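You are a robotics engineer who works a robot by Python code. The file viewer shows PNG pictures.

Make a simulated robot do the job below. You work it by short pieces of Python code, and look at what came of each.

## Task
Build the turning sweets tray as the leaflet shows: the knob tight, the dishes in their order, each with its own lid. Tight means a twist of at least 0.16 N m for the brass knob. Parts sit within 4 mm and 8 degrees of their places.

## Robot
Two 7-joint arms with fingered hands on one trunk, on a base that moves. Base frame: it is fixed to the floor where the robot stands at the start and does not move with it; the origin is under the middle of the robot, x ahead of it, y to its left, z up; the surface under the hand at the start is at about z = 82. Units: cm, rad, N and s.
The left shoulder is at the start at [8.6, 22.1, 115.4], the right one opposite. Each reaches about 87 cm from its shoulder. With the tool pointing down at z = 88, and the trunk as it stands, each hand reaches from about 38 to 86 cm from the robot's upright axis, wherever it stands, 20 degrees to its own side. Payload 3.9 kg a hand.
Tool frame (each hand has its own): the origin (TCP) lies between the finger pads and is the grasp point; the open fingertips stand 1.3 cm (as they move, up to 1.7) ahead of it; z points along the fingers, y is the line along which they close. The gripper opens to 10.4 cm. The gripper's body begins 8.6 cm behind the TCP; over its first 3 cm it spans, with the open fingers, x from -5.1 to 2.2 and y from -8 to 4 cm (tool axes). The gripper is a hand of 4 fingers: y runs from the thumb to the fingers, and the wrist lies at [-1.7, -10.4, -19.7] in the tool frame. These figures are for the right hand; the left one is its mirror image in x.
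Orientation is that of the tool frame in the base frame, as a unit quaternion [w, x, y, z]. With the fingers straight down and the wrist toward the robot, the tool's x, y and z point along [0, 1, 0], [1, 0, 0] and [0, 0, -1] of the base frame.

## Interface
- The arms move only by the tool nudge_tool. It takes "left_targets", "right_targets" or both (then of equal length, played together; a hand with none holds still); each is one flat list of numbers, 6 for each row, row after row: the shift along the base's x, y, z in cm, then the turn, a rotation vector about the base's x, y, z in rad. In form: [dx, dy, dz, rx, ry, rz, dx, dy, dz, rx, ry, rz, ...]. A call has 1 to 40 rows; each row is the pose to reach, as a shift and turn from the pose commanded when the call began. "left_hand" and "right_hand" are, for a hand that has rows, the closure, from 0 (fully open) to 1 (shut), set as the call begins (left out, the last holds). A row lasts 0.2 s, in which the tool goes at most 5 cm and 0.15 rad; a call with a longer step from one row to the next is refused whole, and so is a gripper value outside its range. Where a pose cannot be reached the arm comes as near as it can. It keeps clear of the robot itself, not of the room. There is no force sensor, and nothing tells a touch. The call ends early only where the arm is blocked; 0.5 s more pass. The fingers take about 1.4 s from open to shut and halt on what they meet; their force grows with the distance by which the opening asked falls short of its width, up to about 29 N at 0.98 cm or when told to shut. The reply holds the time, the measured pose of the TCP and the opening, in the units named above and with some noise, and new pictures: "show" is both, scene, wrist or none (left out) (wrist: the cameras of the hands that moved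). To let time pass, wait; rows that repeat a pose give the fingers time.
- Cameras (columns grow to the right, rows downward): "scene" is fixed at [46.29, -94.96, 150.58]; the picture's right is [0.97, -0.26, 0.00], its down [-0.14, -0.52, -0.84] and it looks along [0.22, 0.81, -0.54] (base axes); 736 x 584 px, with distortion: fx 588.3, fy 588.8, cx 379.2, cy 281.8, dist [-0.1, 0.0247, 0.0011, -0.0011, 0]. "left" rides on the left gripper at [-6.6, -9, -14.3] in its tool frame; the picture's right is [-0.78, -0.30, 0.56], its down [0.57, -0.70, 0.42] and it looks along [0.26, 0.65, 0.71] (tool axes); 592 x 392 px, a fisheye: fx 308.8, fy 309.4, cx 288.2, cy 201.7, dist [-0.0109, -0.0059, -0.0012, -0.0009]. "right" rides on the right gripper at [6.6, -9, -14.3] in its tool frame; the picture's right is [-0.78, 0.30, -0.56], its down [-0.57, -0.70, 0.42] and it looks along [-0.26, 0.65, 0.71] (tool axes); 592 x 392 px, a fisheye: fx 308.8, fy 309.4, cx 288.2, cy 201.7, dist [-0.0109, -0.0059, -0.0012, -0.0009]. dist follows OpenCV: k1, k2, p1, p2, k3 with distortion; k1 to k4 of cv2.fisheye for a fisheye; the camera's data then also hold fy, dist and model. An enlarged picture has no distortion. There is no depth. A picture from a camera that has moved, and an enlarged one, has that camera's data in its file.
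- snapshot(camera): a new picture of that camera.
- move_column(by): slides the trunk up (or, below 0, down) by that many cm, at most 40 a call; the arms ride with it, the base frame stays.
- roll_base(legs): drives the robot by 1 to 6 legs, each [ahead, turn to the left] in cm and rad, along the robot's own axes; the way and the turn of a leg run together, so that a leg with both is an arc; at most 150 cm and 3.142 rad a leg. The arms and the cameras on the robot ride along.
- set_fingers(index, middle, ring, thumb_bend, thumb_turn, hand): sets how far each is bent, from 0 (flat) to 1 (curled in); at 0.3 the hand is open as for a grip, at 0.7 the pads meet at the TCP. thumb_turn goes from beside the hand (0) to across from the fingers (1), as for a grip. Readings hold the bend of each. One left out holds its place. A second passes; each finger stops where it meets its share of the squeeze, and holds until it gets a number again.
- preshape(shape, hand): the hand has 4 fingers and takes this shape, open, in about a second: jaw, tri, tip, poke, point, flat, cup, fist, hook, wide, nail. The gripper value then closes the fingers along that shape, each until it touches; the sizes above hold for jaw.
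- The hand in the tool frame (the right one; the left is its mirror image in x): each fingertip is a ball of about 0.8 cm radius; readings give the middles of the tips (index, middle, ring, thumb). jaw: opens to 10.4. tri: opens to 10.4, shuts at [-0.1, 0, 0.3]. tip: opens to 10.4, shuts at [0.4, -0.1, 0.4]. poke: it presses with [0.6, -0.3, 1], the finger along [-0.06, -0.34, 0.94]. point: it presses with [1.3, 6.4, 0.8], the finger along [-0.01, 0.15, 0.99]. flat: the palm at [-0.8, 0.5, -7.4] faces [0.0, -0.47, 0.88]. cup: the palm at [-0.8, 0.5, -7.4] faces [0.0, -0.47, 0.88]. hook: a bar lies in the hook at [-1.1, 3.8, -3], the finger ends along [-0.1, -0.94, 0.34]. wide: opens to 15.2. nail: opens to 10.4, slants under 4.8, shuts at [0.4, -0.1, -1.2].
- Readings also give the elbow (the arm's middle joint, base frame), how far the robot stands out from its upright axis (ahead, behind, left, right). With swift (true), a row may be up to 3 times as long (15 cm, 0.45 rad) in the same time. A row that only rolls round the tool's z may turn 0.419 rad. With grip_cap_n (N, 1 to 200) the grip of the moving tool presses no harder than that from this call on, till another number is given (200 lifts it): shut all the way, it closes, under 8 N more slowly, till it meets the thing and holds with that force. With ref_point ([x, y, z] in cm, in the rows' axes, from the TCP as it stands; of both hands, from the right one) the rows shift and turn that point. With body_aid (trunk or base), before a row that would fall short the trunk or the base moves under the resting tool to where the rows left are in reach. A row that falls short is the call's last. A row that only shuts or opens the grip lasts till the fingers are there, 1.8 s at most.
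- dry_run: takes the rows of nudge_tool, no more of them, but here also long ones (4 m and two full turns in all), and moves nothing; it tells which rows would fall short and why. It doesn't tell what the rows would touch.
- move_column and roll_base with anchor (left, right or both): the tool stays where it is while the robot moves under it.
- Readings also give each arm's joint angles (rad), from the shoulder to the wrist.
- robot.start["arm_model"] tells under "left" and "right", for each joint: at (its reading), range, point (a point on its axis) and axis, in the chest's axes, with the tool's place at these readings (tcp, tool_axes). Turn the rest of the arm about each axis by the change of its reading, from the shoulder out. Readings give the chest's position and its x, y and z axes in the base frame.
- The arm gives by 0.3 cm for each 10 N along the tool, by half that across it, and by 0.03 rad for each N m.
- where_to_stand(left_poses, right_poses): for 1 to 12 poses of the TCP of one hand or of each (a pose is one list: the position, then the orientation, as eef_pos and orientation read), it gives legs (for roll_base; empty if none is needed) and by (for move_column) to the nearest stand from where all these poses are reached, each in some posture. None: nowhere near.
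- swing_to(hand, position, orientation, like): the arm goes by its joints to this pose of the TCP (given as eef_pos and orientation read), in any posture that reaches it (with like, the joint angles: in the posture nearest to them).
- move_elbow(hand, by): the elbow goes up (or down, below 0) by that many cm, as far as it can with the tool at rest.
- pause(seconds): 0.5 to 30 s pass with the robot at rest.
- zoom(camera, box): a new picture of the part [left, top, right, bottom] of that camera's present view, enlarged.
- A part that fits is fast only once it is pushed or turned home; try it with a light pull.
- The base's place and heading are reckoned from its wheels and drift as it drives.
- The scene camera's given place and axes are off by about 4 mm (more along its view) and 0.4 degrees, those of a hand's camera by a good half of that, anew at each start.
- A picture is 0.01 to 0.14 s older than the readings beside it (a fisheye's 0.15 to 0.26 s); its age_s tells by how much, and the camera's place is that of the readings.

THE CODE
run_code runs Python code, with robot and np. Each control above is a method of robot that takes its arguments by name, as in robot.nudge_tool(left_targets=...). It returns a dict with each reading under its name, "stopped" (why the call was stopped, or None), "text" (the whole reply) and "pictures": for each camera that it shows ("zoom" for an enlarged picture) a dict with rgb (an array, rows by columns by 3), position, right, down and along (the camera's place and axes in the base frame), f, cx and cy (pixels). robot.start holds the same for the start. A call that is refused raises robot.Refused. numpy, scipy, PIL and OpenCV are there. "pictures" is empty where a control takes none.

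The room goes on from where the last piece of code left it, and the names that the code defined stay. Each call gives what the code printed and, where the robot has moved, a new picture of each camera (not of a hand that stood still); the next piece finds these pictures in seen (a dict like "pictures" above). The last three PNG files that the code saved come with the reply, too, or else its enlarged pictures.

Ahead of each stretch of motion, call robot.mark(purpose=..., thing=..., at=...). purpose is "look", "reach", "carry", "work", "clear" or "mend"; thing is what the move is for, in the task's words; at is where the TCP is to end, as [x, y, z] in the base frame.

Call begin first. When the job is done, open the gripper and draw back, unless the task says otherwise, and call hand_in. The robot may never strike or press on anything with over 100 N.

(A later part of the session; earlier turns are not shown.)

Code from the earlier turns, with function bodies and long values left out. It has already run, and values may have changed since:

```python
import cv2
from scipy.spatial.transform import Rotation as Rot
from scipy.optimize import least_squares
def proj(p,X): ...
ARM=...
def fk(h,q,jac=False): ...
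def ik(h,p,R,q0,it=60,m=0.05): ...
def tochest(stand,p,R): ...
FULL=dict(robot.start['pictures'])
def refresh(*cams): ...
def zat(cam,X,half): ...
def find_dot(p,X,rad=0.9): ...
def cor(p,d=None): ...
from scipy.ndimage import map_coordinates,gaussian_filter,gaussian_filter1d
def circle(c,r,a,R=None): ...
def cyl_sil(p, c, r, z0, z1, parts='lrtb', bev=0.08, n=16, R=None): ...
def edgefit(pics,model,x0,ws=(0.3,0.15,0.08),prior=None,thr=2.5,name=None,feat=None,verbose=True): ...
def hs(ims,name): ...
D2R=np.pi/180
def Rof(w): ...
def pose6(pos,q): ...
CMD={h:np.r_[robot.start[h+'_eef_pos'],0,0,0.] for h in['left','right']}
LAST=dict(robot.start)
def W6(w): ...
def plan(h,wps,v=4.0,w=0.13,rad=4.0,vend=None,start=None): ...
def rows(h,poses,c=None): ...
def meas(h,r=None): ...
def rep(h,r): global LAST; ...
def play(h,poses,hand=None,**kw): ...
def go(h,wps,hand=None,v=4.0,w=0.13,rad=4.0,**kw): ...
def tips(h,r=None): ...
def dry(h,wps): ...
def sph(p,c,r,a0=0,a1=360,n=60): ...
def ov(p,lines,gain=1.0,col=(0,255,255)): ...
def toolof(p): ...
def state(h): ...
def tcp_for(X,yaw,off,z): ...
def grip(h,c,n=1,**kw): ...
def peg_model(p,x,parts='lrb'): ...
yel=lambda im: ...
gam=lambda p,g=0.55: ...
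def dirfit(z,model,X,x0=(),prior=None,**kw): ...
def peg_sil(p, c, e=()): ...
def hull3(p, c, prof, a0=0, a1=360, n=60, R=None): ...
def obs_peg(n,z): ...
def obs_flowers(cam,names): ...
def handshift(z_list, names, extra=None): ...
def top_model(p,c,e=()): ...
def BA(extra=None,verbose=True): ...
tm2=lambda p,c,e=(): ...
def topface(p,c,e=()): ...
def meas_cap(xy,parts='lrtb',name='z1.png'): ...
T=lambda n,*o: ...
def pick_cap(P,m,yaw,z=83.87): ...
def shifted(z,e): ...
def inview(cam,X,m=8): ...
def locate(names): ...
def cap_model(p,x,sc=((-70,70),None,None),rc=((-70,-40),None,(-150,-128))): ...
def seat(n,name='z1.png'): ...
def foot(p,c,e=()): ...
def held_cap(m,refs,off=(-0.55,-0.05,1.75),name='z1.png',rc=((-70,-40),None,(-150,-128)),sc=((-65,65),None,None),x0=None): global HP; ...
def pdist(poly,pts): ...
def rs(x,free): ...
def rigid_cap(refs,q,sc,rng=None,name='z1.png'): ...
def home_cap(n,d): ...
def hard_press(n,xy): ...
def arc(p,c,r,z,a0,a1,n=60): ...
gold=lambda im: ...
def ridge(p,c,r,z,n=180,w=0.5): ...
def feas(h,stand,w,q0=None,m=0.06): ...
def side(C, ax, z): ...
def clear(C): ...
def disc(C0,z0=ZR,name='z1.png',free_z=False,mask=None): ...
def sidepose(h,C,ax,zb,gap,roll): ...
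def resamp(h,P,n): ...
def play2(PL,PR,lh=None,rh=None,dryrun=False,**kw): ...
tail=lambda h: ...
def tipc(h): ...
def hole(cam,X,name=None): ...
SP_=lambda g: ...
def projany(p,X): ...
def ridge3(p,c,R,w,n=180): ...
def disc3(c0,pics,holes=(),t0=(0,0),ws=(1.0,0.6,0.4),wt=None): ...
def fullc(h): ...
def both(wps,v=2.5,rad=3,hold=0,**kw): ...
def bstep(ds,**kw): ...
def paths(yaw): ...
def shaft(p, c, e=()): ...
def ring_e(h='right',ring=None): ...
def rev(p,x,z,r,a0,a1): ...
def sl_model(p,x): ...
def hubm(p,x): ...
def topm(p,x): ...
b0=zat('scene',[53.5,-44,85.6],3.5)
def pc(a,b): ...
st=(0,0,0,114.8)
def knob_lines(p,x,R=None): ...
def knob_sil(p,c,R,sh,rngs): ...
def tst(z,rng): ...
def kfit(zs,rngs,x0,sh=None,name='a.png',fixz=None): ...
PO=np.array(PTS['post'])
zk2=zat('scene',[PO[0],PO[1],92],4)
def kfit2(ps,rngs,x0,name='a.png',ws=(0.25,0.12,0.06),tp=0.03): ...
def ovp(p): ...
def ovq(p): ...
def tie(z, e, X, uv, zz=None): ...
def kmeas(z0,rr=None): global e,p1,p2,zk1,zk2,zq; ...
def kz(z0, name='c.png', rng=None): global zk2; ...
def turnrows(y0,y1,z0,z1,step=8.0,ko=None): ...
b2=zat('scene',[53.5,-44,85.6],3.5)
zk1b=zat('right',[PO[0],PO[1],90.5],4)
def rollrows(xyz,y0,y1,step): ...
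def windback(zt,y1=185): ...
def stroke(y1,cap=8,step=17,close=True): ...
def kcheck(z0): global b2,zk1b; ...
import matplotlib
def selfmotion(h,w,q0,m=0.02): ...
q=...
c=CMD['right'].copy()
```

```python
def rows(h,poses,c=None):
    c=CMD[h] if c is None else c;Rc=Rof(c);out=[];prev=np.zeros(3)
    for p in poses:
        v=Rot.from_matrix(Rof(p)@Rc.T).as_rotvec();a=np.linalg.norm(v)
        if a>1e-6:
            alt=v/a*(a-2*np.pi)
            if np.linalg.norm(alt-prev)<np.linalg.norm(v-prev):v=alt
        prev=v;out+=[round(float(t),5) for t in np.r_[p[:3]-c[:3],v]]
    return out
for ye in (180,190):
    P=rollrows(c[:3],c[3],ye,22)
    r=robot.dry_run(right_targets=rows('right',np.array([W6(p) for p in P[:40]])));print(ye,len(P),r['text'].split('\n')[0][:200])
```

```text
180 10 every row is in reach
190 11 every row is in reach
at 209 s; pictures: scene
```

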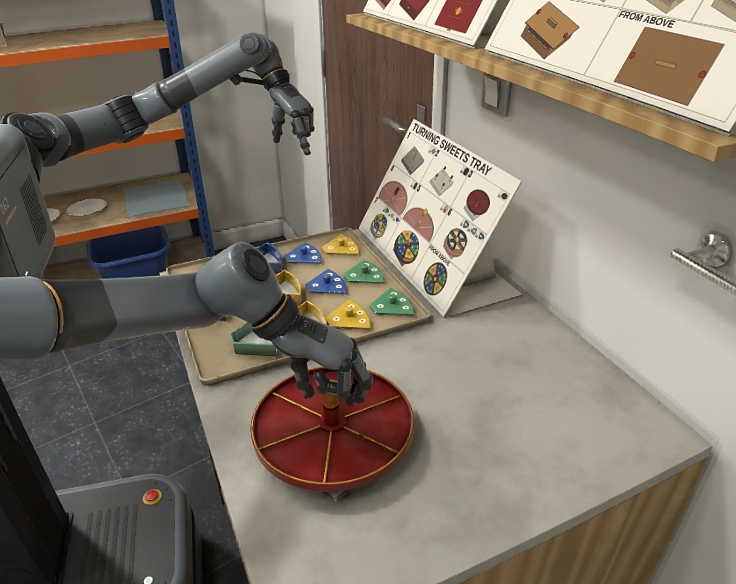

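```python
P=rollrows(c[:3],c[3],185,22);play('right',P)
print(LAST['right_elbow'],LAST['right_joint angles'])
robot.mark(purpose='work',thing='brass knob',at=list(c[:3]))
play('right',[CMD['right'][:4]]*2,hand=1.0,grip_cap_n=8)
kcheck(89.87);zA=zk1b
```

```text
right t 212.2 cmd [ 55.88 -33.13  92.62 185.     0.     0.  ] err [-0.08  0.06  0.05  0.11 -0.06 -0.41] w 4.53 stop None
   ["right joints allow a turn about the tool's z of: [5.411, -0.349]"]
[32.5, -38.8, 119.29] [1.461, 1.026, -1.501, 1.251, 2.026, -1.986, -2.702]
right t 213.7 cmd [ 55.88 -33.13  92.62 185.     0.     0.  ] err [-0.08  0.02  0.05 -0.22 -0.16 -0.01] w 2.62 stop None
   ["right joints allow a turn about the tool's z of: [5.411, -0.349]"]
fit [55.885 89.88 ] n [35] med 0.002
(((0.1500626290540481, -0.6363541678088609), 0.9257548912217882), 6606.6)
[[0.9, 1.91, 0.37], [-1.15, 1.8, 0.37], [-3.01, -0.72, -5.6], [-0.02, -2.34, 0.28]] [32.5, -38.8, 119.29]
at 214 s; pictures: scene, right, c.png, a.png
```

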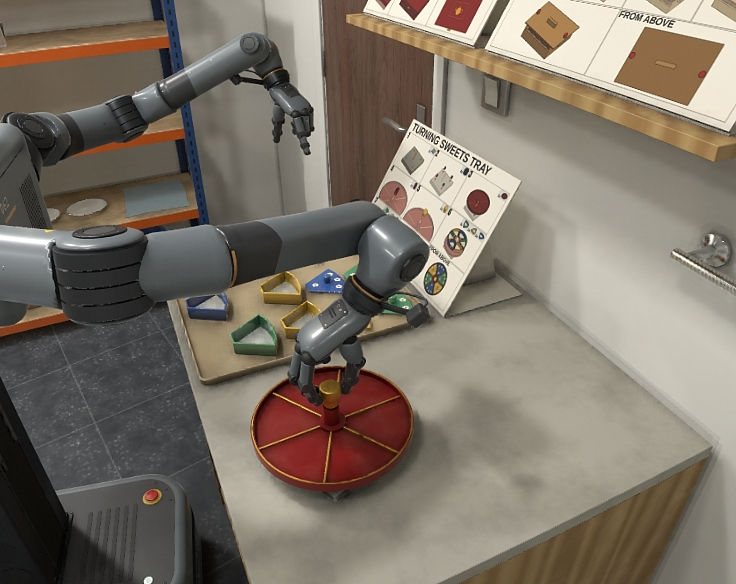

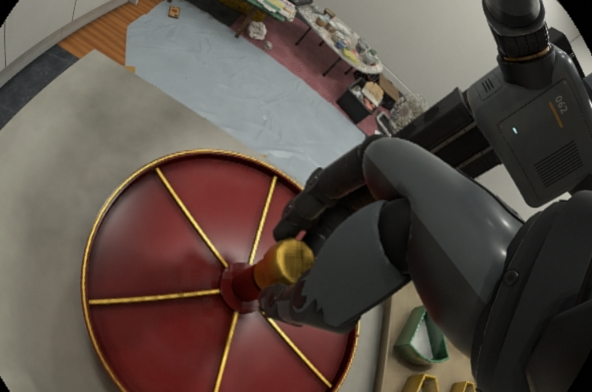

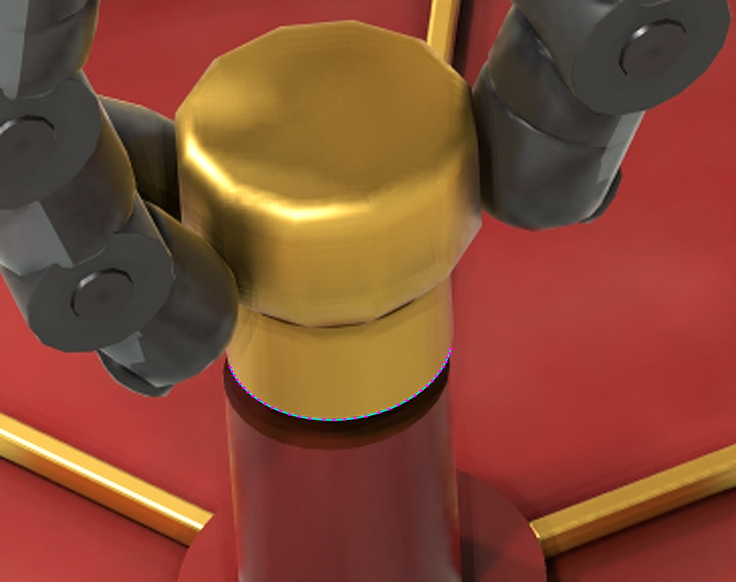

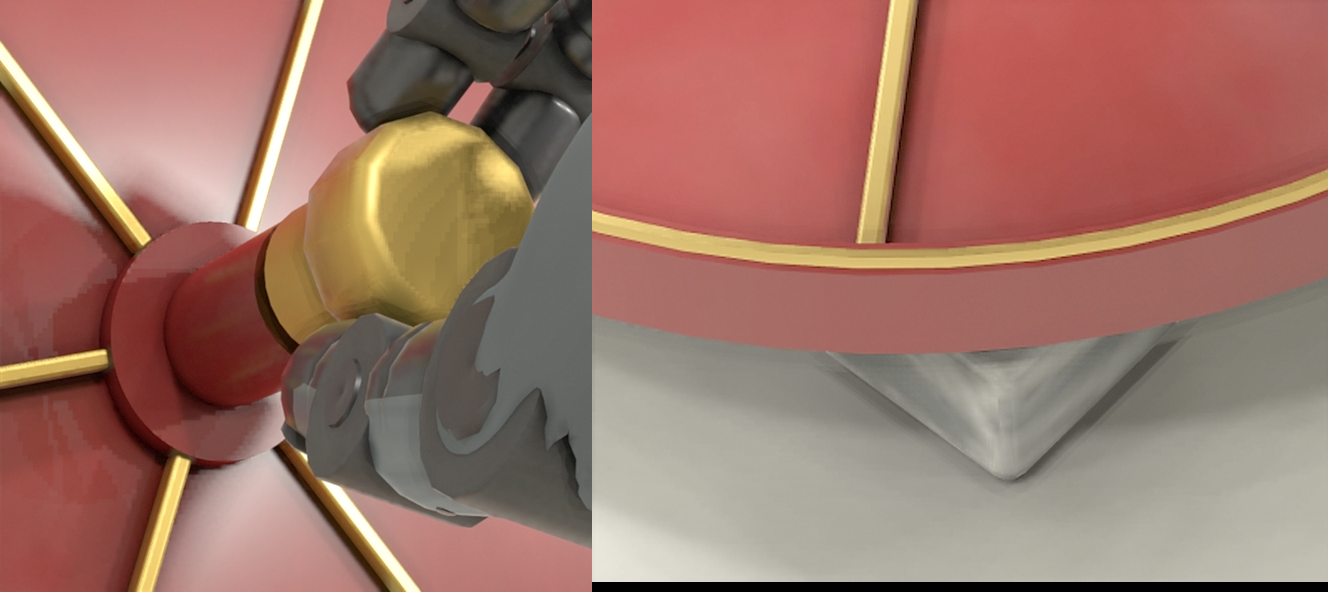

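```python
stroke(5,cap=8,step=16,close=False)
kcheck(89.82)
hs([gam(zA,0.7),gam(zk1b,0.7),gam(b2)],'a.png')
```

```text
right t 216.8 cmd [ 55.88 -33.13  92.62   5.     0.     0.  ] err [ 0.06 -0.03  0.09  0.11 -0.33  0.15] w 2.41 stop None
   ["right joints allow a turn about the tool's z of: [2.269, -3.491]"]
fit [55.886 89.816] n [35] med 0.001
(((0.14988470950885358, -0.5734865268743192), 0.9078305088975694), 6606.6)
[[0.88, 1.99, 0.38], [-1.15, 1.8, 0.37], [-2.95, -0.49, -6.44], [0.17, -2.21, 0.27]] [15.3, -49.06, 123.84]
at 217 s; pictures: scene, right, c.png, a.png
```

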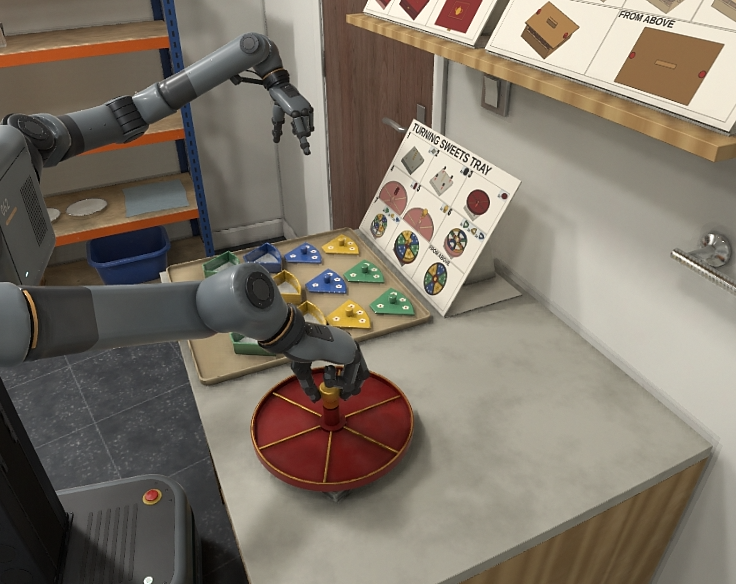

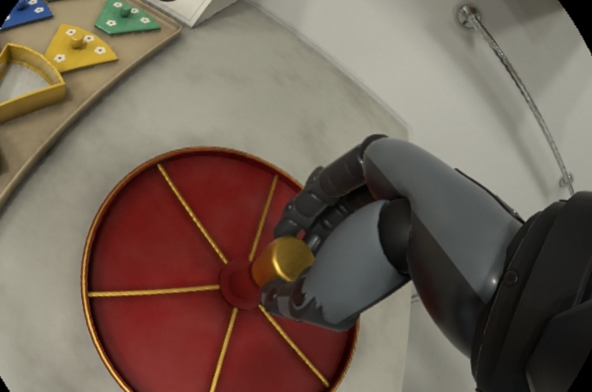

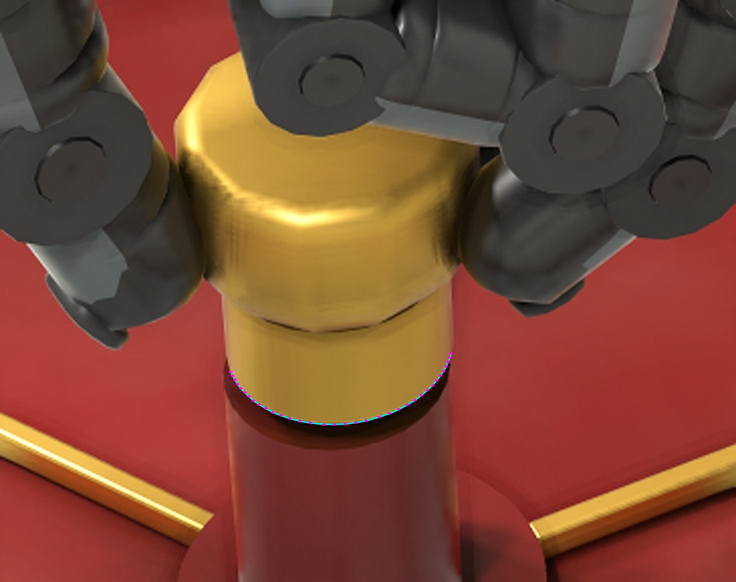

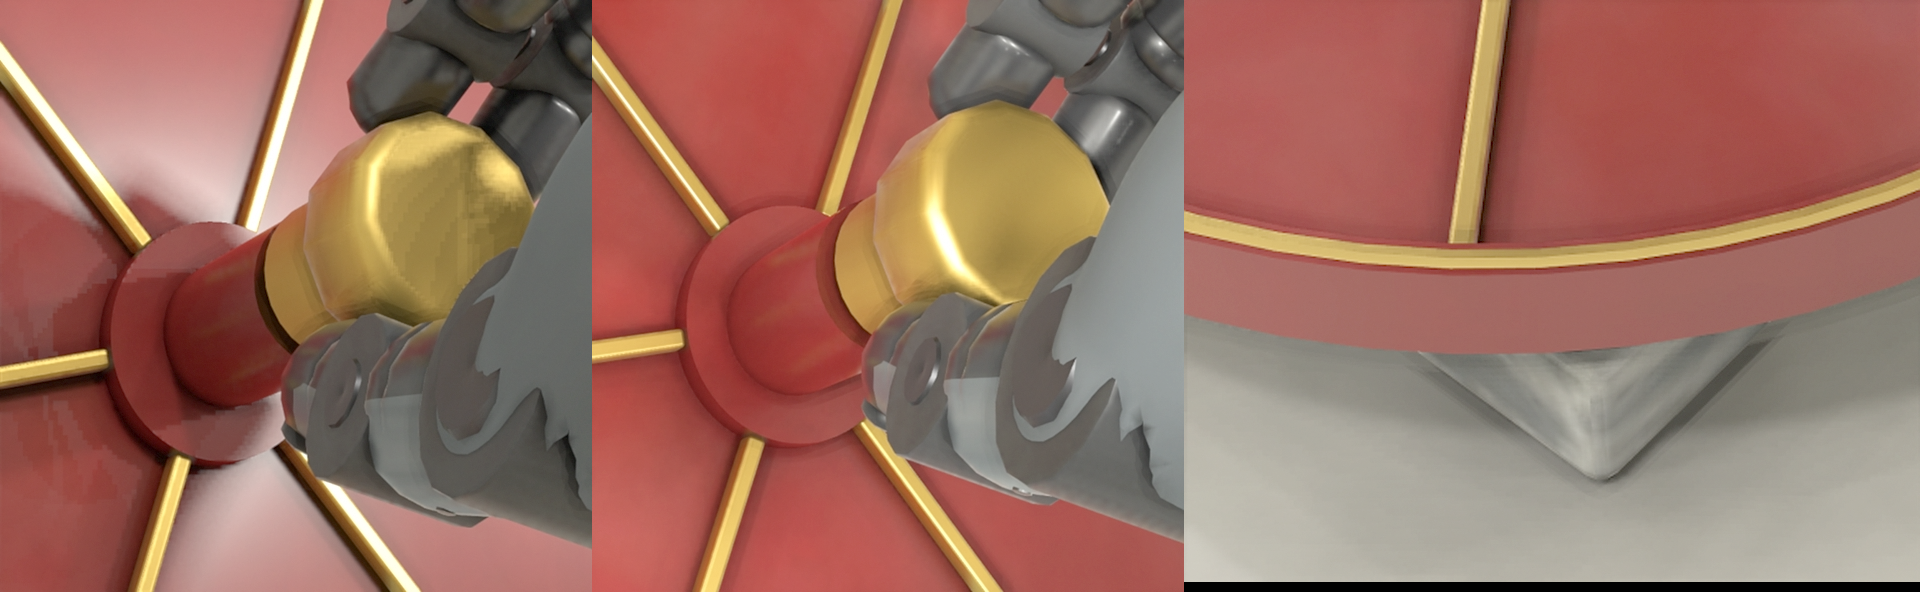

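```python
stroke(-115,cap=8,step=16,close=False)
x=kcheck(89.775);print('expected',89.816-0.125/3)
```

```text
right t 219.1 cmd [  55.88  -33.13   92.62 -115.      0.      0.  ] err [-0.08  0.04  0.21 -0.07 -0.22  0.05] w 2.26 stop None
   ["right joints allow a turn about the tool's z of: [0.175, -5.585]"]
fit [55.887 89.776] n [35] med 0.002
(((0.15496761475077392, -0.4787105437555965), 0.8664936437310112), 6606.6)
[[0.79, 1.81, 0.39], [-1.14, 1.67, 0.26], [-2.95, -0.49, -6.44], [-0.16, -2.3, 0.34]] [29.84, -41.42, 121.19]
expected 89.77433333333333
at 219 s; pictures: scene, right, c.png, a.png
```

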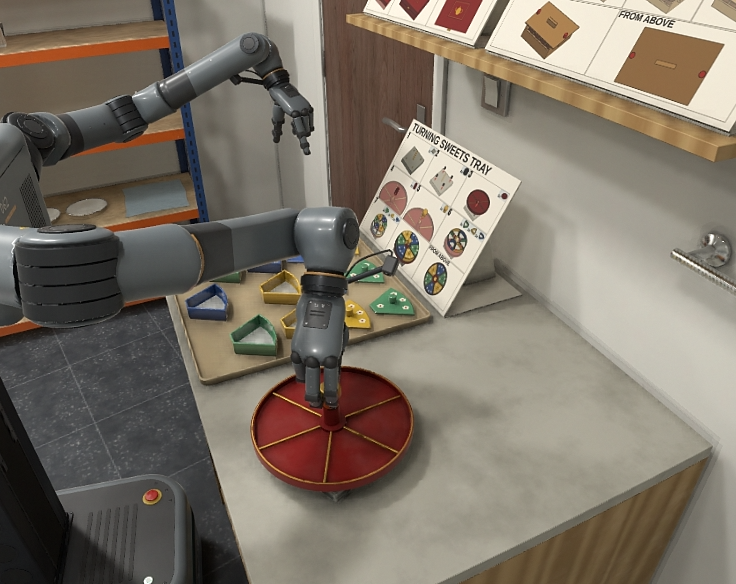

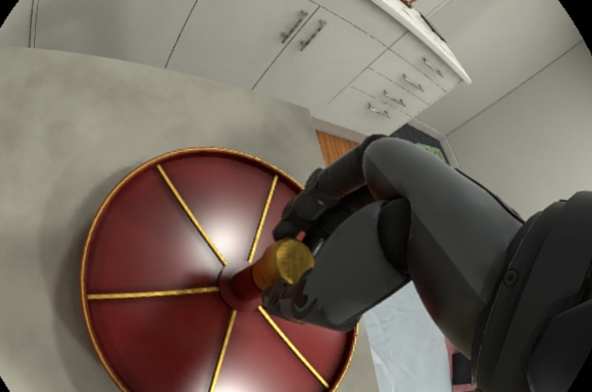

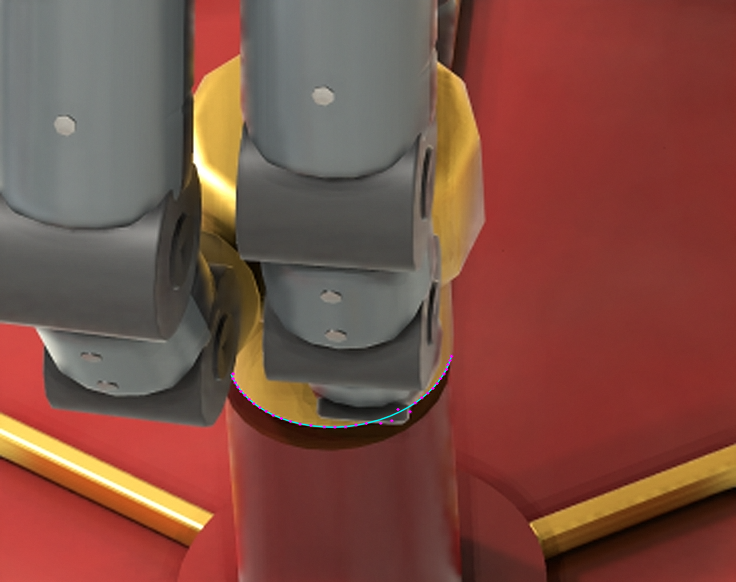

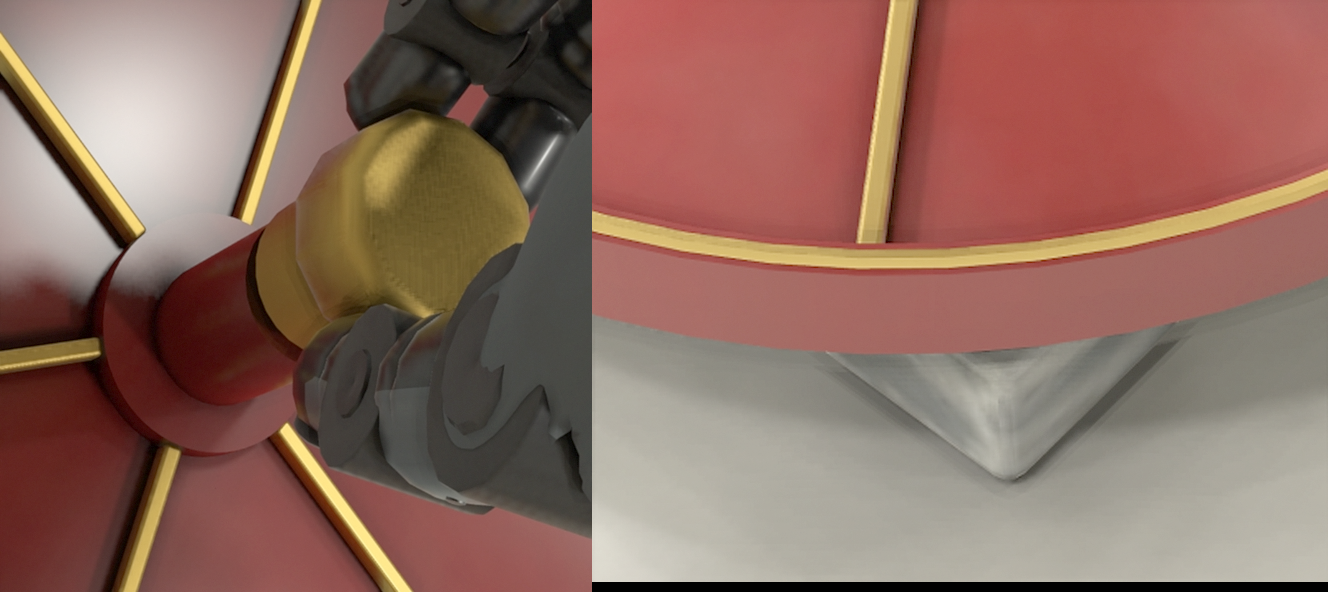

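```python
KZ=89.776
def kq(z0):
    global zk2
    refresh('scene');zk2=zat('scene',[PO[0],PO[1],91.0],3);p=cor(zk2)
    m=lambda p,x:knob_sil(p,np.array([x[0],PO[1],x[1]]),np.eye(3),(1.56,1.2,3.35,1.55),[('s',200,340)])
    x=edgefit([p],m,[PO[0],z0],ws=(0.1,0.06),name='c.png',verbose=False);b2=zat('scene',[53.5,-44,85.6],3.5)
    print('foot',x.round(3),'expected',round(z0,3),'base',np.round(pc(b0,b2)[0][0],2),LAST['right_fingertips']);return x[1]
windback(92.5,185)
stroke(5,cap=8,step=16)
z=kq(KZ-0.0625)
if z<KZ-0.055:
    stroke(-115,cap=8,step=16,close=False);KZ=kq(z-0.0417)
```

```text
right t 224.2 cmd [ 55.88 -33.13  92.5  185.     0.     0.  ] err [ 0.01 -0.01  0.1   0.43 -0.07 -0.25] w 4.47 stop None
   ["right joints allow a turn about the tool's z of: [5.411, -0.349]"]
right t 228.4 cmd [ 55.88 -33.13  92.5    5.     0.     0.  ] err [-0.03  0.25  0.06  0.11 -0.1   0.4 ] w 2.51 stop None
   ["right joints allow a turn about the tool's z of: [2.269, -0.349]"]
foot [55.887 89.713] expected 89.713 base [ 0.17 -0.46] [[0.78, 1.84, 0.41], [-1.1, 2.0, 0.33], [-3.03, -0.38, -6.41], [-0.04, -2.09, 0.37]]
right t 230.6 cmd [  55.88  -33.13   92.5  -115.      0.      0.  ] err [ 0.03 -0.06  0.09 -0.29 -0.11  0.03] w 2.45 stop None
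   ["right joints allow a turn about the tool's z of: [0.175, -2.443]"]
foot [55.891 89.666] expected 89.671 base [ 0.18 -0.34] [[0.8, 1.8, 0.38], [-1.15, 1.91, 0.38], [-3.03, -0.38, -6.41], [-0.09, -2.32, 0.29]]
at 231 s; pictures: scene, c.png
```

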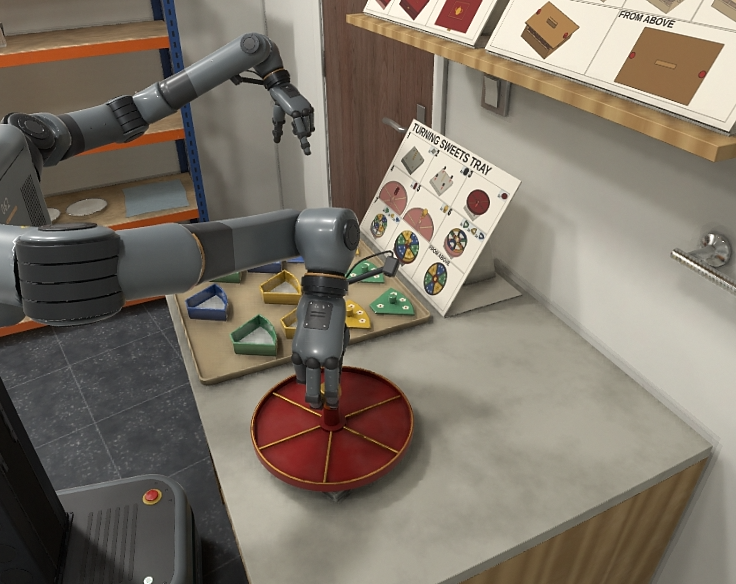

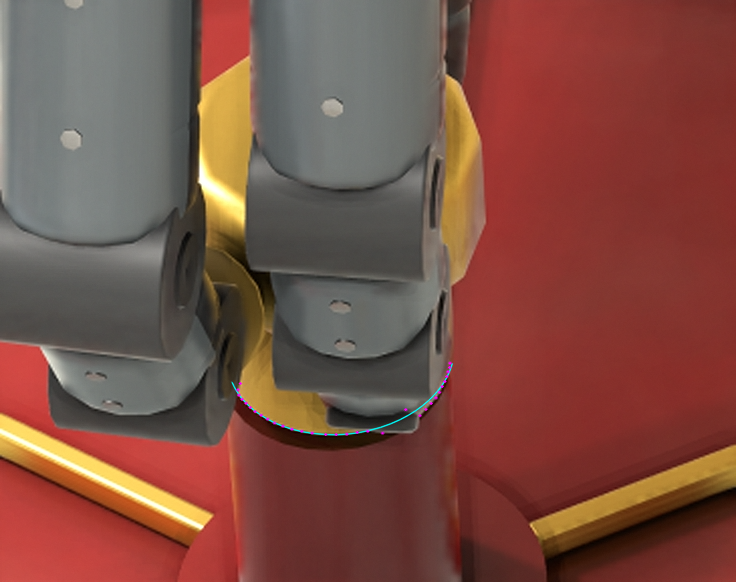

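```python
KZ=89.671
windback(92.4,185)
stroke(5,cap=8,step=16)
z=kq(KZ-0.0625)
if z<KZ-0.055:
    stroke(-115,cap=8,step=16,close=False);KZ=kq(z-0.0417)
```

```text
right t 235.7 cmd [ 55.88 -33.13  92.4  185.     0.     0.  ] err [-0.06  0.05 -0.14  0.35 -0.07 -0.25] w 4.45 stop None
   ["right joints allow a turn about the tool's z of: [2.618, -0.349]"]
right t 239.6 cmd [ 55.88 -33.13  92.4    5.     0.     0.  ] err [ 0.08  0.14  0.   -0.06 -0.17  0.15] w 2.43 stop None
   ["right joints allow a turn about the tool's z of: [2.269, -0.349]"]
foot [55.888 89.608] expected 89.609 base [ 0.2  -0.27] [[0.8, 1.79, 0.36], [-1.16, 1.94, 0.33], [-3.03, -0.51, -6.45], [-0.08, -2.21, 0.41]]
right t 242.0 cmd [  55.88  -33.13   92.4  -115.      0.      0.  ] err [ 0.08 -0.07  0.09  0.18 -0.11  0.02] w 2.34 stop None
   ["right joints allow a turn about the tool's z of: [0.175, -2.443]"]
foot [55.897 89.554] expected 89.566 base [ 0.19 -0.17] [[0.8, 1.79, 0.36], [-1.16, 1.94, 0.33], [-3.03, -0.51, -6.45], [-0.01, -2.25, 0.33]]
at 242 s; pictures: scene, c.png
```

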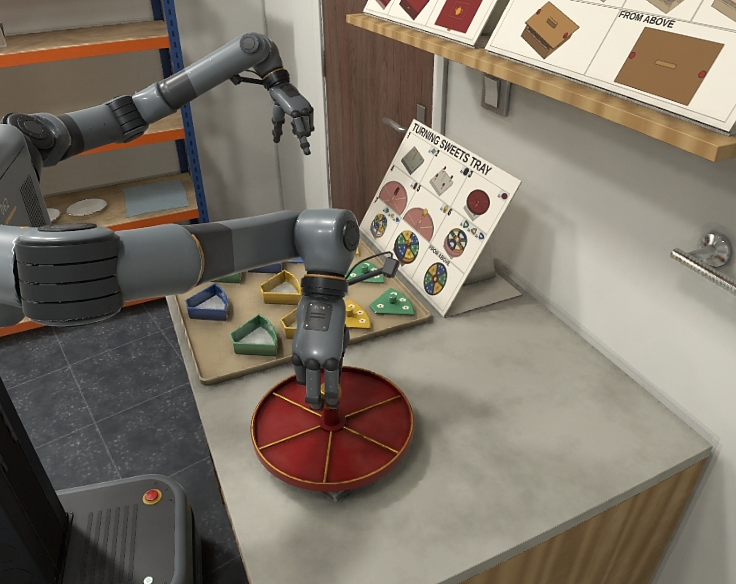

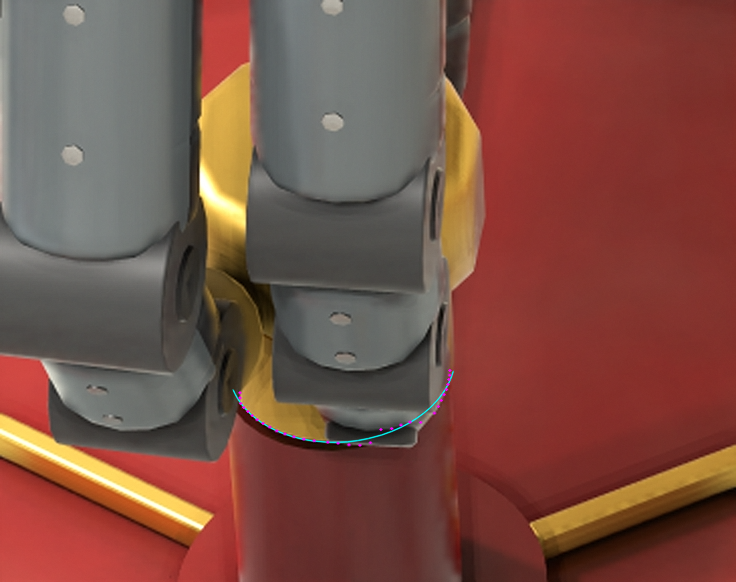

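```python
KZ=89.566
windback(92.3,185)
robot.mark(purpose='work',thing='brass knob',at=list(CMD['right'][:3]))
play('right',[CMD['right'][:4]],hand=1.0,grip_cap_n=8)
kq(KZ);zS0=zk2;refresh('right');zA=zat('right',[PO[0],PO[1],90.5],4)
stroke(5,cap=8,step=16,close=False)
z=kq(KZ-0.0625);zS1=zk2;refresh('right');zB=zat('right',[PO[0],PO[1],90.5],4)
hs([gam(zA,0.7),gam(zB,0.7)],'a.png');hs([zS0,zS1],'b.png')
```

```text
right t 247.1 cmd [ 55.88 -33.13  92.3  185.     0.     0.  ] err [-0.18  0.02  0.    0.03 -0.32 -0.18] w 4.53 stop None
   ["right joints allow a turn about the tool's z of: [2.618, -0.349]"]
right t 248.4 cmd [ 55.88 -33.13  92.3  185.     0.     0.  ] err [-0.15 -0.03 -0.01 -0.22 -0.33  0.15] w 2.55 stop None
   ["right joints allow a turn about the tool's z of: [2.618, -0.349]"]
foot [55.888 89.565] expected 89.566 base [ 0.19 -0.17] [[0.8, 1.85, 0.4], [-1.16, 1.92, 0.29], [-3.07, -0.74, -5.47], [-0.04, -2.29, 0.35]]
right t 251.4 cmd [ 55.88 -33.13  92.3    5.     0.     0.  ] err [-0.06  0.16  0.07  0.27 -0.33  0.15] w 2.34 stop None
   ["right joints allow a turn about the tool's z of: [2.269, -0.349]"]
foot [55.889 89.502] expected 89.504 base [ 0.22 -0.12] [[0.91, 2.03, 0.41], [-1.16, 1.92, 0.29], [-3.0, -0.47, -6.37], [0.05, -2.22, 0.28]]
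at 251 s; pictures: scene, right, c.png, a.png, b.png
```

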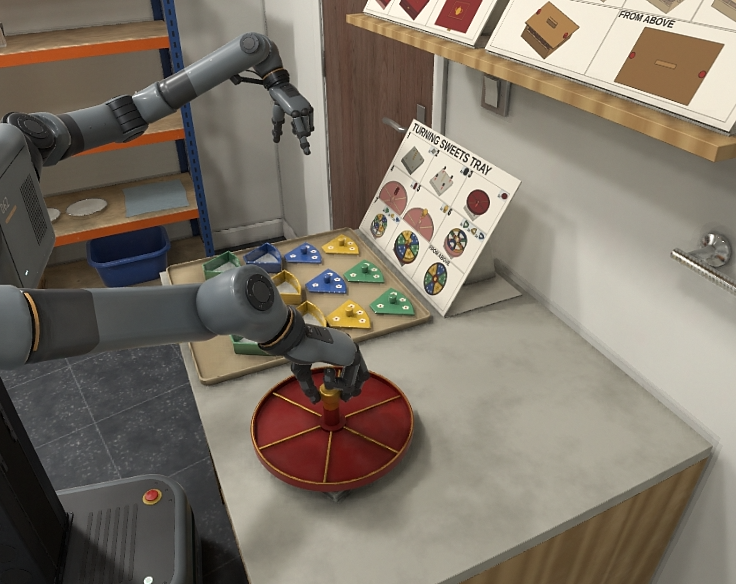

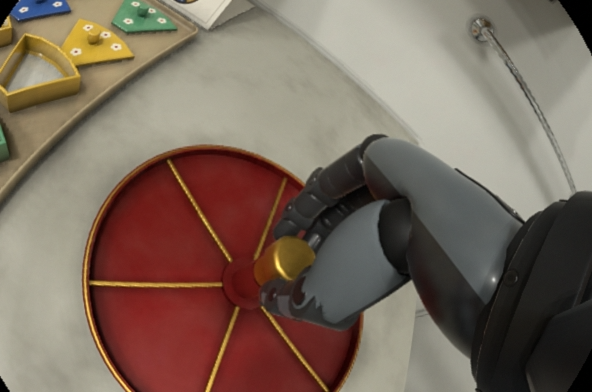

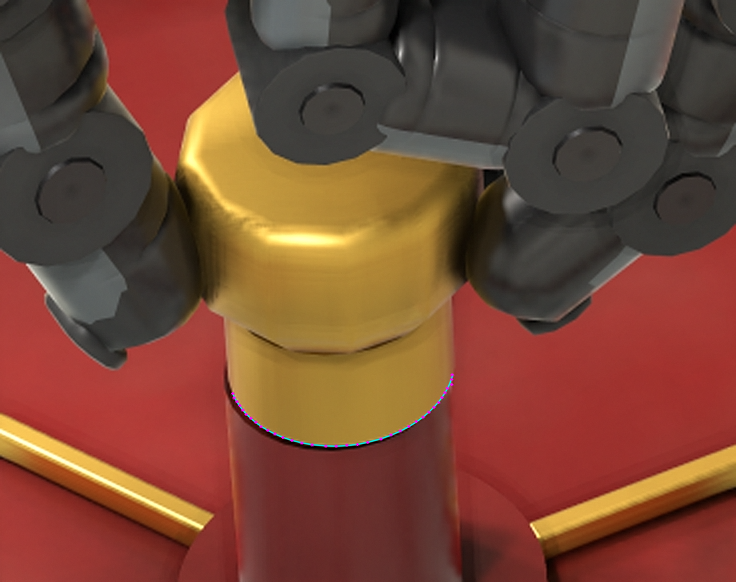

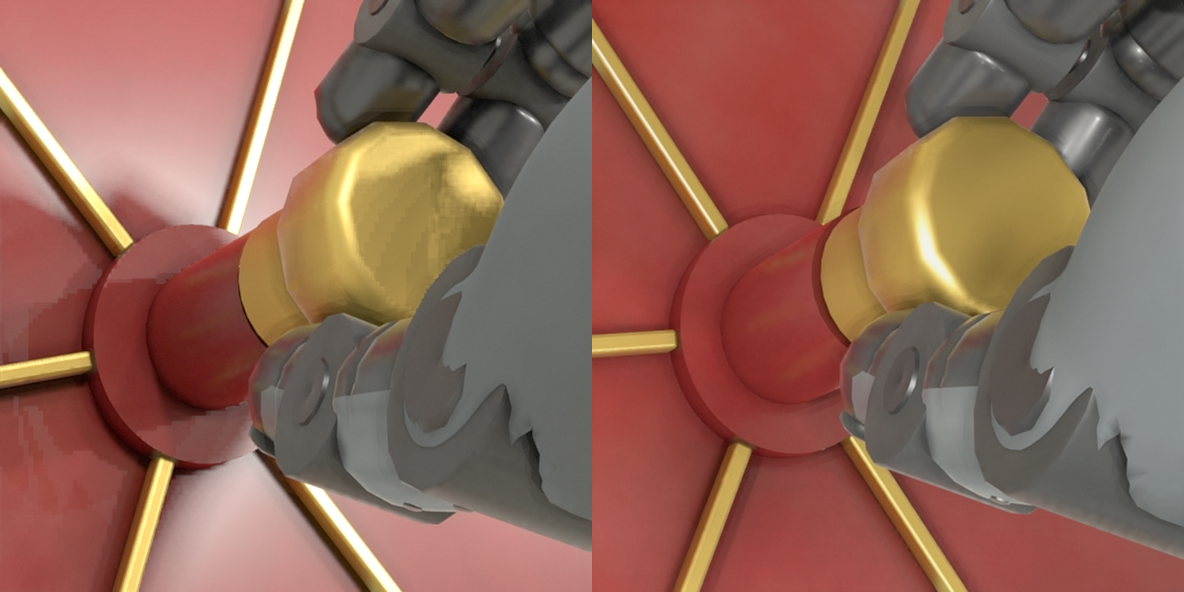

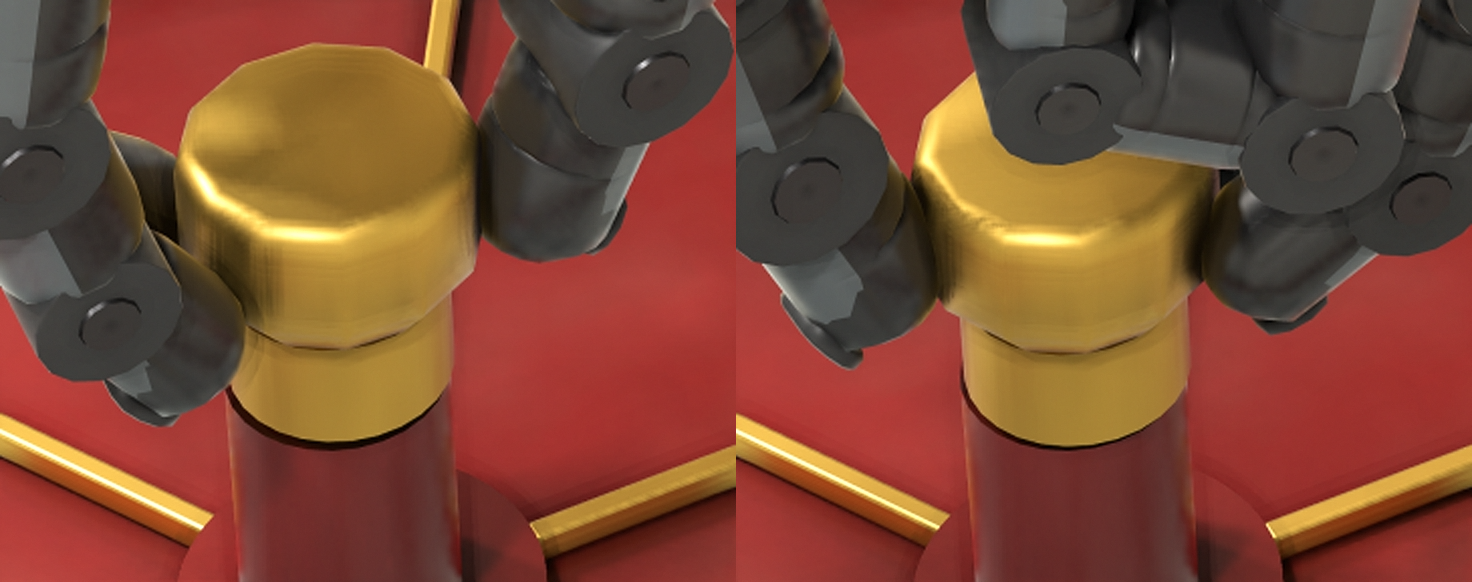

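```python
def kphase(z,zf,a0=-75,a1=75,name=None):
    p=cor(z);c=np.array([PO[0],PO[1],zf+3.2]);v=c[:2]-p['position'][:2];a=np.arctan2(v[1],v[0])
    th=a+np.linspace(a0,a1,150)*D2R;rr=np.linspace(1.1,2.1,101)
    X=c+np.stack([rr[None]*np.cos(th)[:,None],rr[None]*np.sin(th)[:,None],0*th[:,None]*rr[None]],-1);U=proj(p,X)
    im=gaussian_filter(p['rgb'].astype(float),(0.8,0.8,0));f=(im[...,1]-im[...,2])/(im.sum(-1)/3+20)
    pr=map_coordinates(f,[U[...,1],U[...,0]],order=1,mode='nearest');g=-np.gradient(pr,axis=1);j=np.clip(g.argmax(1),1,99);i=np.arange(len(j))
    r=rr[j]+0.01*0.5*(g[i,j-1]-g[i,j+1])/(g[i,j-1]-2*g[i,j]+g[i,j+1]-1e-9)
    # centre by circle, then polygon phase
    Pn=np.c_[r*np.cos(th),r*np.sin(th)];best=None
    for ph in np.arange(0,30,5)*D2R:
        def rs(x):
            d=Pn-x[:2];t=np.arctan2(d[:,1],d[:,0]);u=(t-x[3])%(np.pi/6)-np.pi/12
            return np.linalg.norm(d,axis=1)-x[2]*np.cos(np.pi/12)/np.cos(u)
        s=least_squares(rs,[0,0,1.55,ph],loss='cauchy',f_scale=0.01)
        if best is None or s.cost<best.cost:best=s
    if name:
        im=gam(p,0.7)['rgb'].copy()
        for u in proj(p,np.c_[Pn+c[:2],np.full(len(r),c[2])]):cv2.circle(im,(int(u[0]),int(u[1])),1,(255,0,255),-1)
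        hs([im],name)
    return round(float(np.degrees(best.x[3])%30),1),round(float(np.median(abs(best.fun))),4),best.x[:3].round(2)
print(kphase(zA,89.566,-20,80),kphase(zB,89.5,-20,80,'a.png'),kphase(zS0,89.566,-70,70,'b.png'))
```

```text
(24.0, 0.0047, array([-0.16,  0.13,  1.59])) (26.4, 0.0038, array([ 0.04, -0.03,  1.69])) (24.9, 0.0071, array([0.01, 0.03, 1.53]))
at 251 s; pictures: a.png, b.png
```

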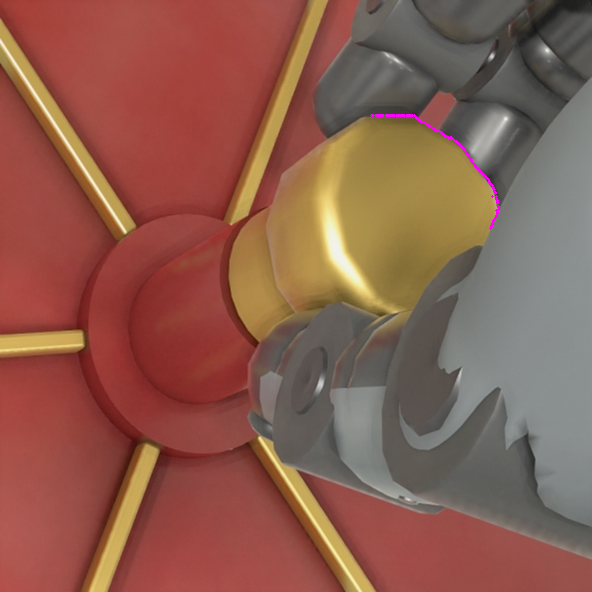

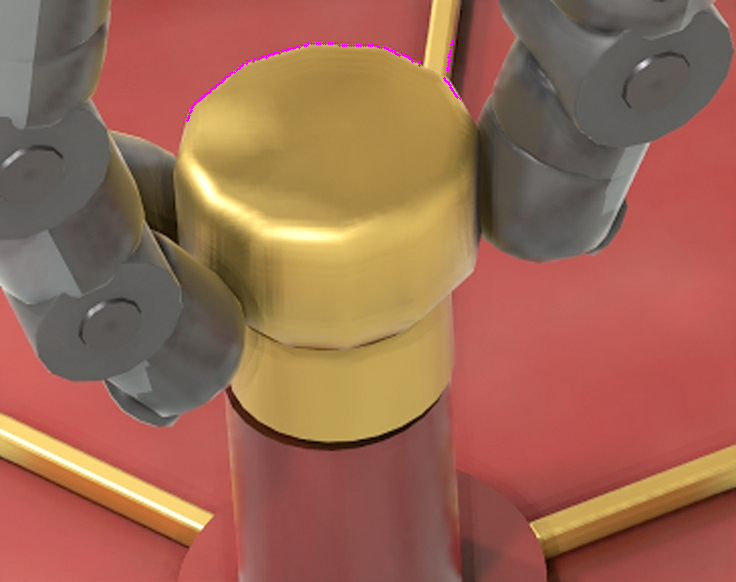

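```python
PH=26.4;lag=0
def kstep(d,cap=8):
    global PH,lag,zB
    y=CMD['right'][3]-d;c=CMD['right'];robot.mark(purpose='work',thing='brass knob',at=list(c[:3]))
    P=rollrows(c[:3],c[3],y,9);play('right',P+[P[-1]],hand=1.0,grip_cap_n=cap)
    refresh('right');zB=zat('right',[PO[0],PO[1],90.5],4);ph=kphase(zB,89.49,-20,80,'a.png')
    dl=(ph[0]-(PH-d)+6)%30-6;lag+=dl;PH=ph[0];print('phase',ph,'slip this step',round(dl,1),'total',round(lag,1),LAST['right_fingertips'],LAST['right_joint angles']);return dl
for d in (25,20,20,20):
    dl=kstep(d)
    if dl>3.5:break
kq(89.49)
```

```text
right t 252.6 cmd [ 55.88 -33.13  92.3  -20.     0.     0.  ] err [-0.02  0.13  0.08  0.21 -0.32  0.06] w 2.33 stop None
   ["right joints allow a turn about the tool's z of: [1.92, -0.698]"]
phase (2.7, 0.0095, array([-0.01, -0.16,  1.55])) slip this step 1.3 total 1.3 [[0.86, 1.9, 0.45], [-1.16, 1.92, 0.29], [-3.0, -0.47, -6.37], [0.05, -2.22, 0.28]] [1.475, 1.684, -1.789, 2.22, 0.84, -0.948, 1.529]
right t 253.6 cmd [ 55.88 -33.13  92.3  -40.     0.     0.  ] err [ 0.05  0.04  0.06  0.41 -0.05  0.1 ] w 2.33 stop None
   ["right joints allow a turn about the tool's z of: [1.571, -1.047]"]
phase (13.3, 0.0047, array([-0.06, -0.06,  1.79])) slip this step 0.6 total 1.9 [[0.69, 1.88, 0.43], [-1.16, 1.92, 0.29], [-3.03, -0.36, -6.4], [-0.11, -2.13, 0.33]] [1.475, 1.583, -1.751, 2.204, 0.881, -1.222, 1.852]
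right t 254.8 cmd [ 55.88 -33.13  92.3  -60.     0.     0.  ] err [0.03 0.08 0.14 0.02 0.02 0.36] w 2.33 stop None
   ["right joints allow a turn about the tool's z of: [1.222, -1.396]"]
phase (21.8, 0.0057, array([-0.13, -0.09,  1.63])) slip this step -1.5 total 0.4 [[0.69, 1.88, 0.43], [-1.1, 1.83, 0.44], [-3.03, -0.36, -6.4], [0.02, -2.12, 0.31]] [1.517, 1.463, -1.745, 2.135, 1.019, -1.457, 2.149]
right t 255.9 cmd [ 55.88 -33.13  92.3  -80.     0.     0.  ] err [ 0.01  0.03 -0.01  0.33  0.1   0.12] w 2.36 stop None
   ["right joints allow a turn about the tool's z of: [0.873, -1.745]"]
phase (18.9, 0.0122, array([-0.17, -0.21,  1.57])) slip this step 17.1 total 17.5 [[0.84, 1.8, 0.31], [-1.1, 1.83, 0.44], [-3.03, -0.36, -6.4], [-0.22, -2.36, 0.41]] [1.545, 1.34, -1.726, 2.016, 1.204, -1.635, 2.405]
foot [55.886 89.333] expected 89.49 base [0.26 0.08] [[0.84, 1.8, 0.31], [-1.1, 1.83, 0.44], [-3.03, -0.36, -6.4], [-0.22, -2.36, 0.41]]
at 256 s; pictures: scene, right, a.png, c.png
```

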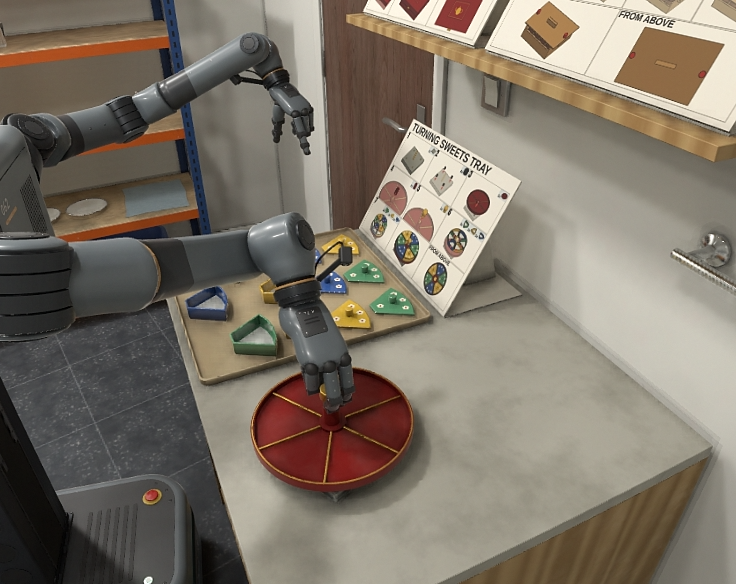

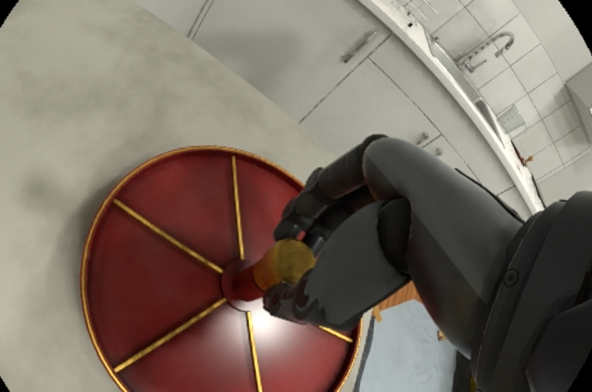

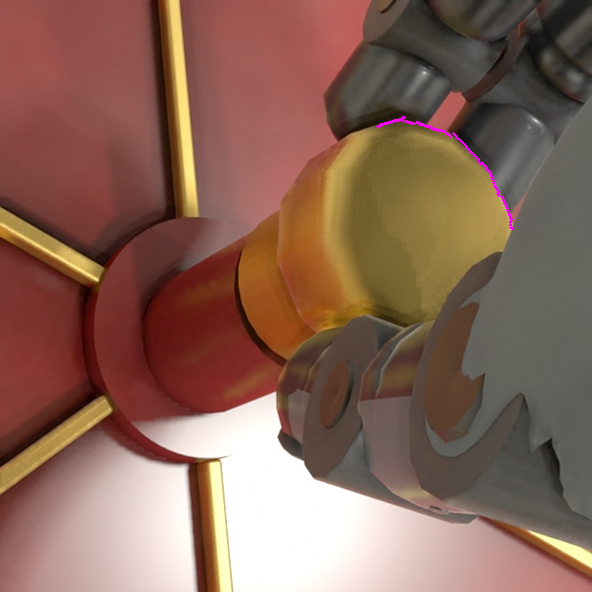

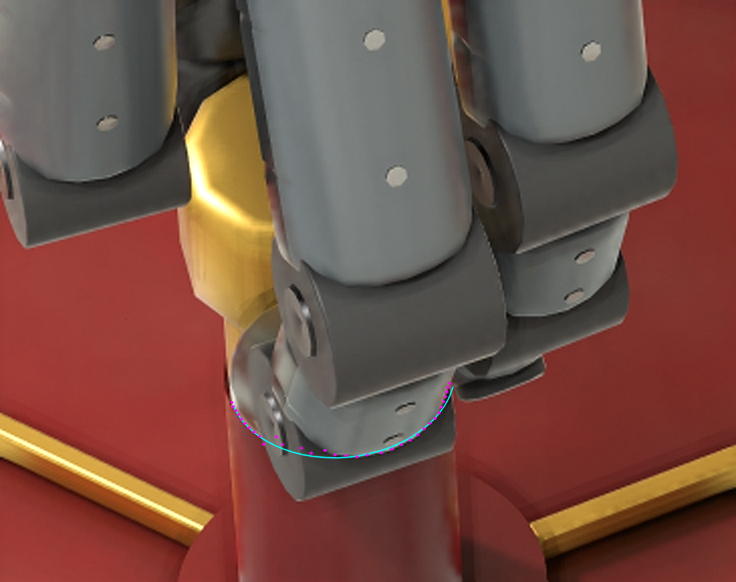

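```python
F8=dict(FULL['right']);zK8=zB
dl=kstep(14,cap=17)
F17=dict(FULL['right']);zK17=zB
b3=zat('scene',[53.5,-44,85.6],3.5);print(pc(b0,b3))
hs([gam(zK8,0.7),gam(zK17,0.7),gam(b3)],'a.png')
```

```text
right t 257.0 cmd [ 55.88 -33.13  92.3  -94.     0.     0.  ] err [-0.03  0.05  0.02  0.56 -0.22  0.24] w 2.03 stop None
   ["right joints allow a turn about the tool's z of: [0.524, -2.094]"]
phase (8.9, 0.0106, array([-0.25,  0.03,  1.67])) slip this step 4.0 total 21.5 [[0.83, 1.8, 0.37], [-1.09, 1.69, 0.4], [-3.05, -0.44, -6.48], [-0.27, -2.23, 0.38]] [1.536, 1.264, -1.689, 1.916, 1.332, -1.745, 2.583]
(((0.23753245818096502, 0.10336547581499644), 0.7381562597317166), 6606.6)
at 257 s; pictures: scene, right, a.png
```

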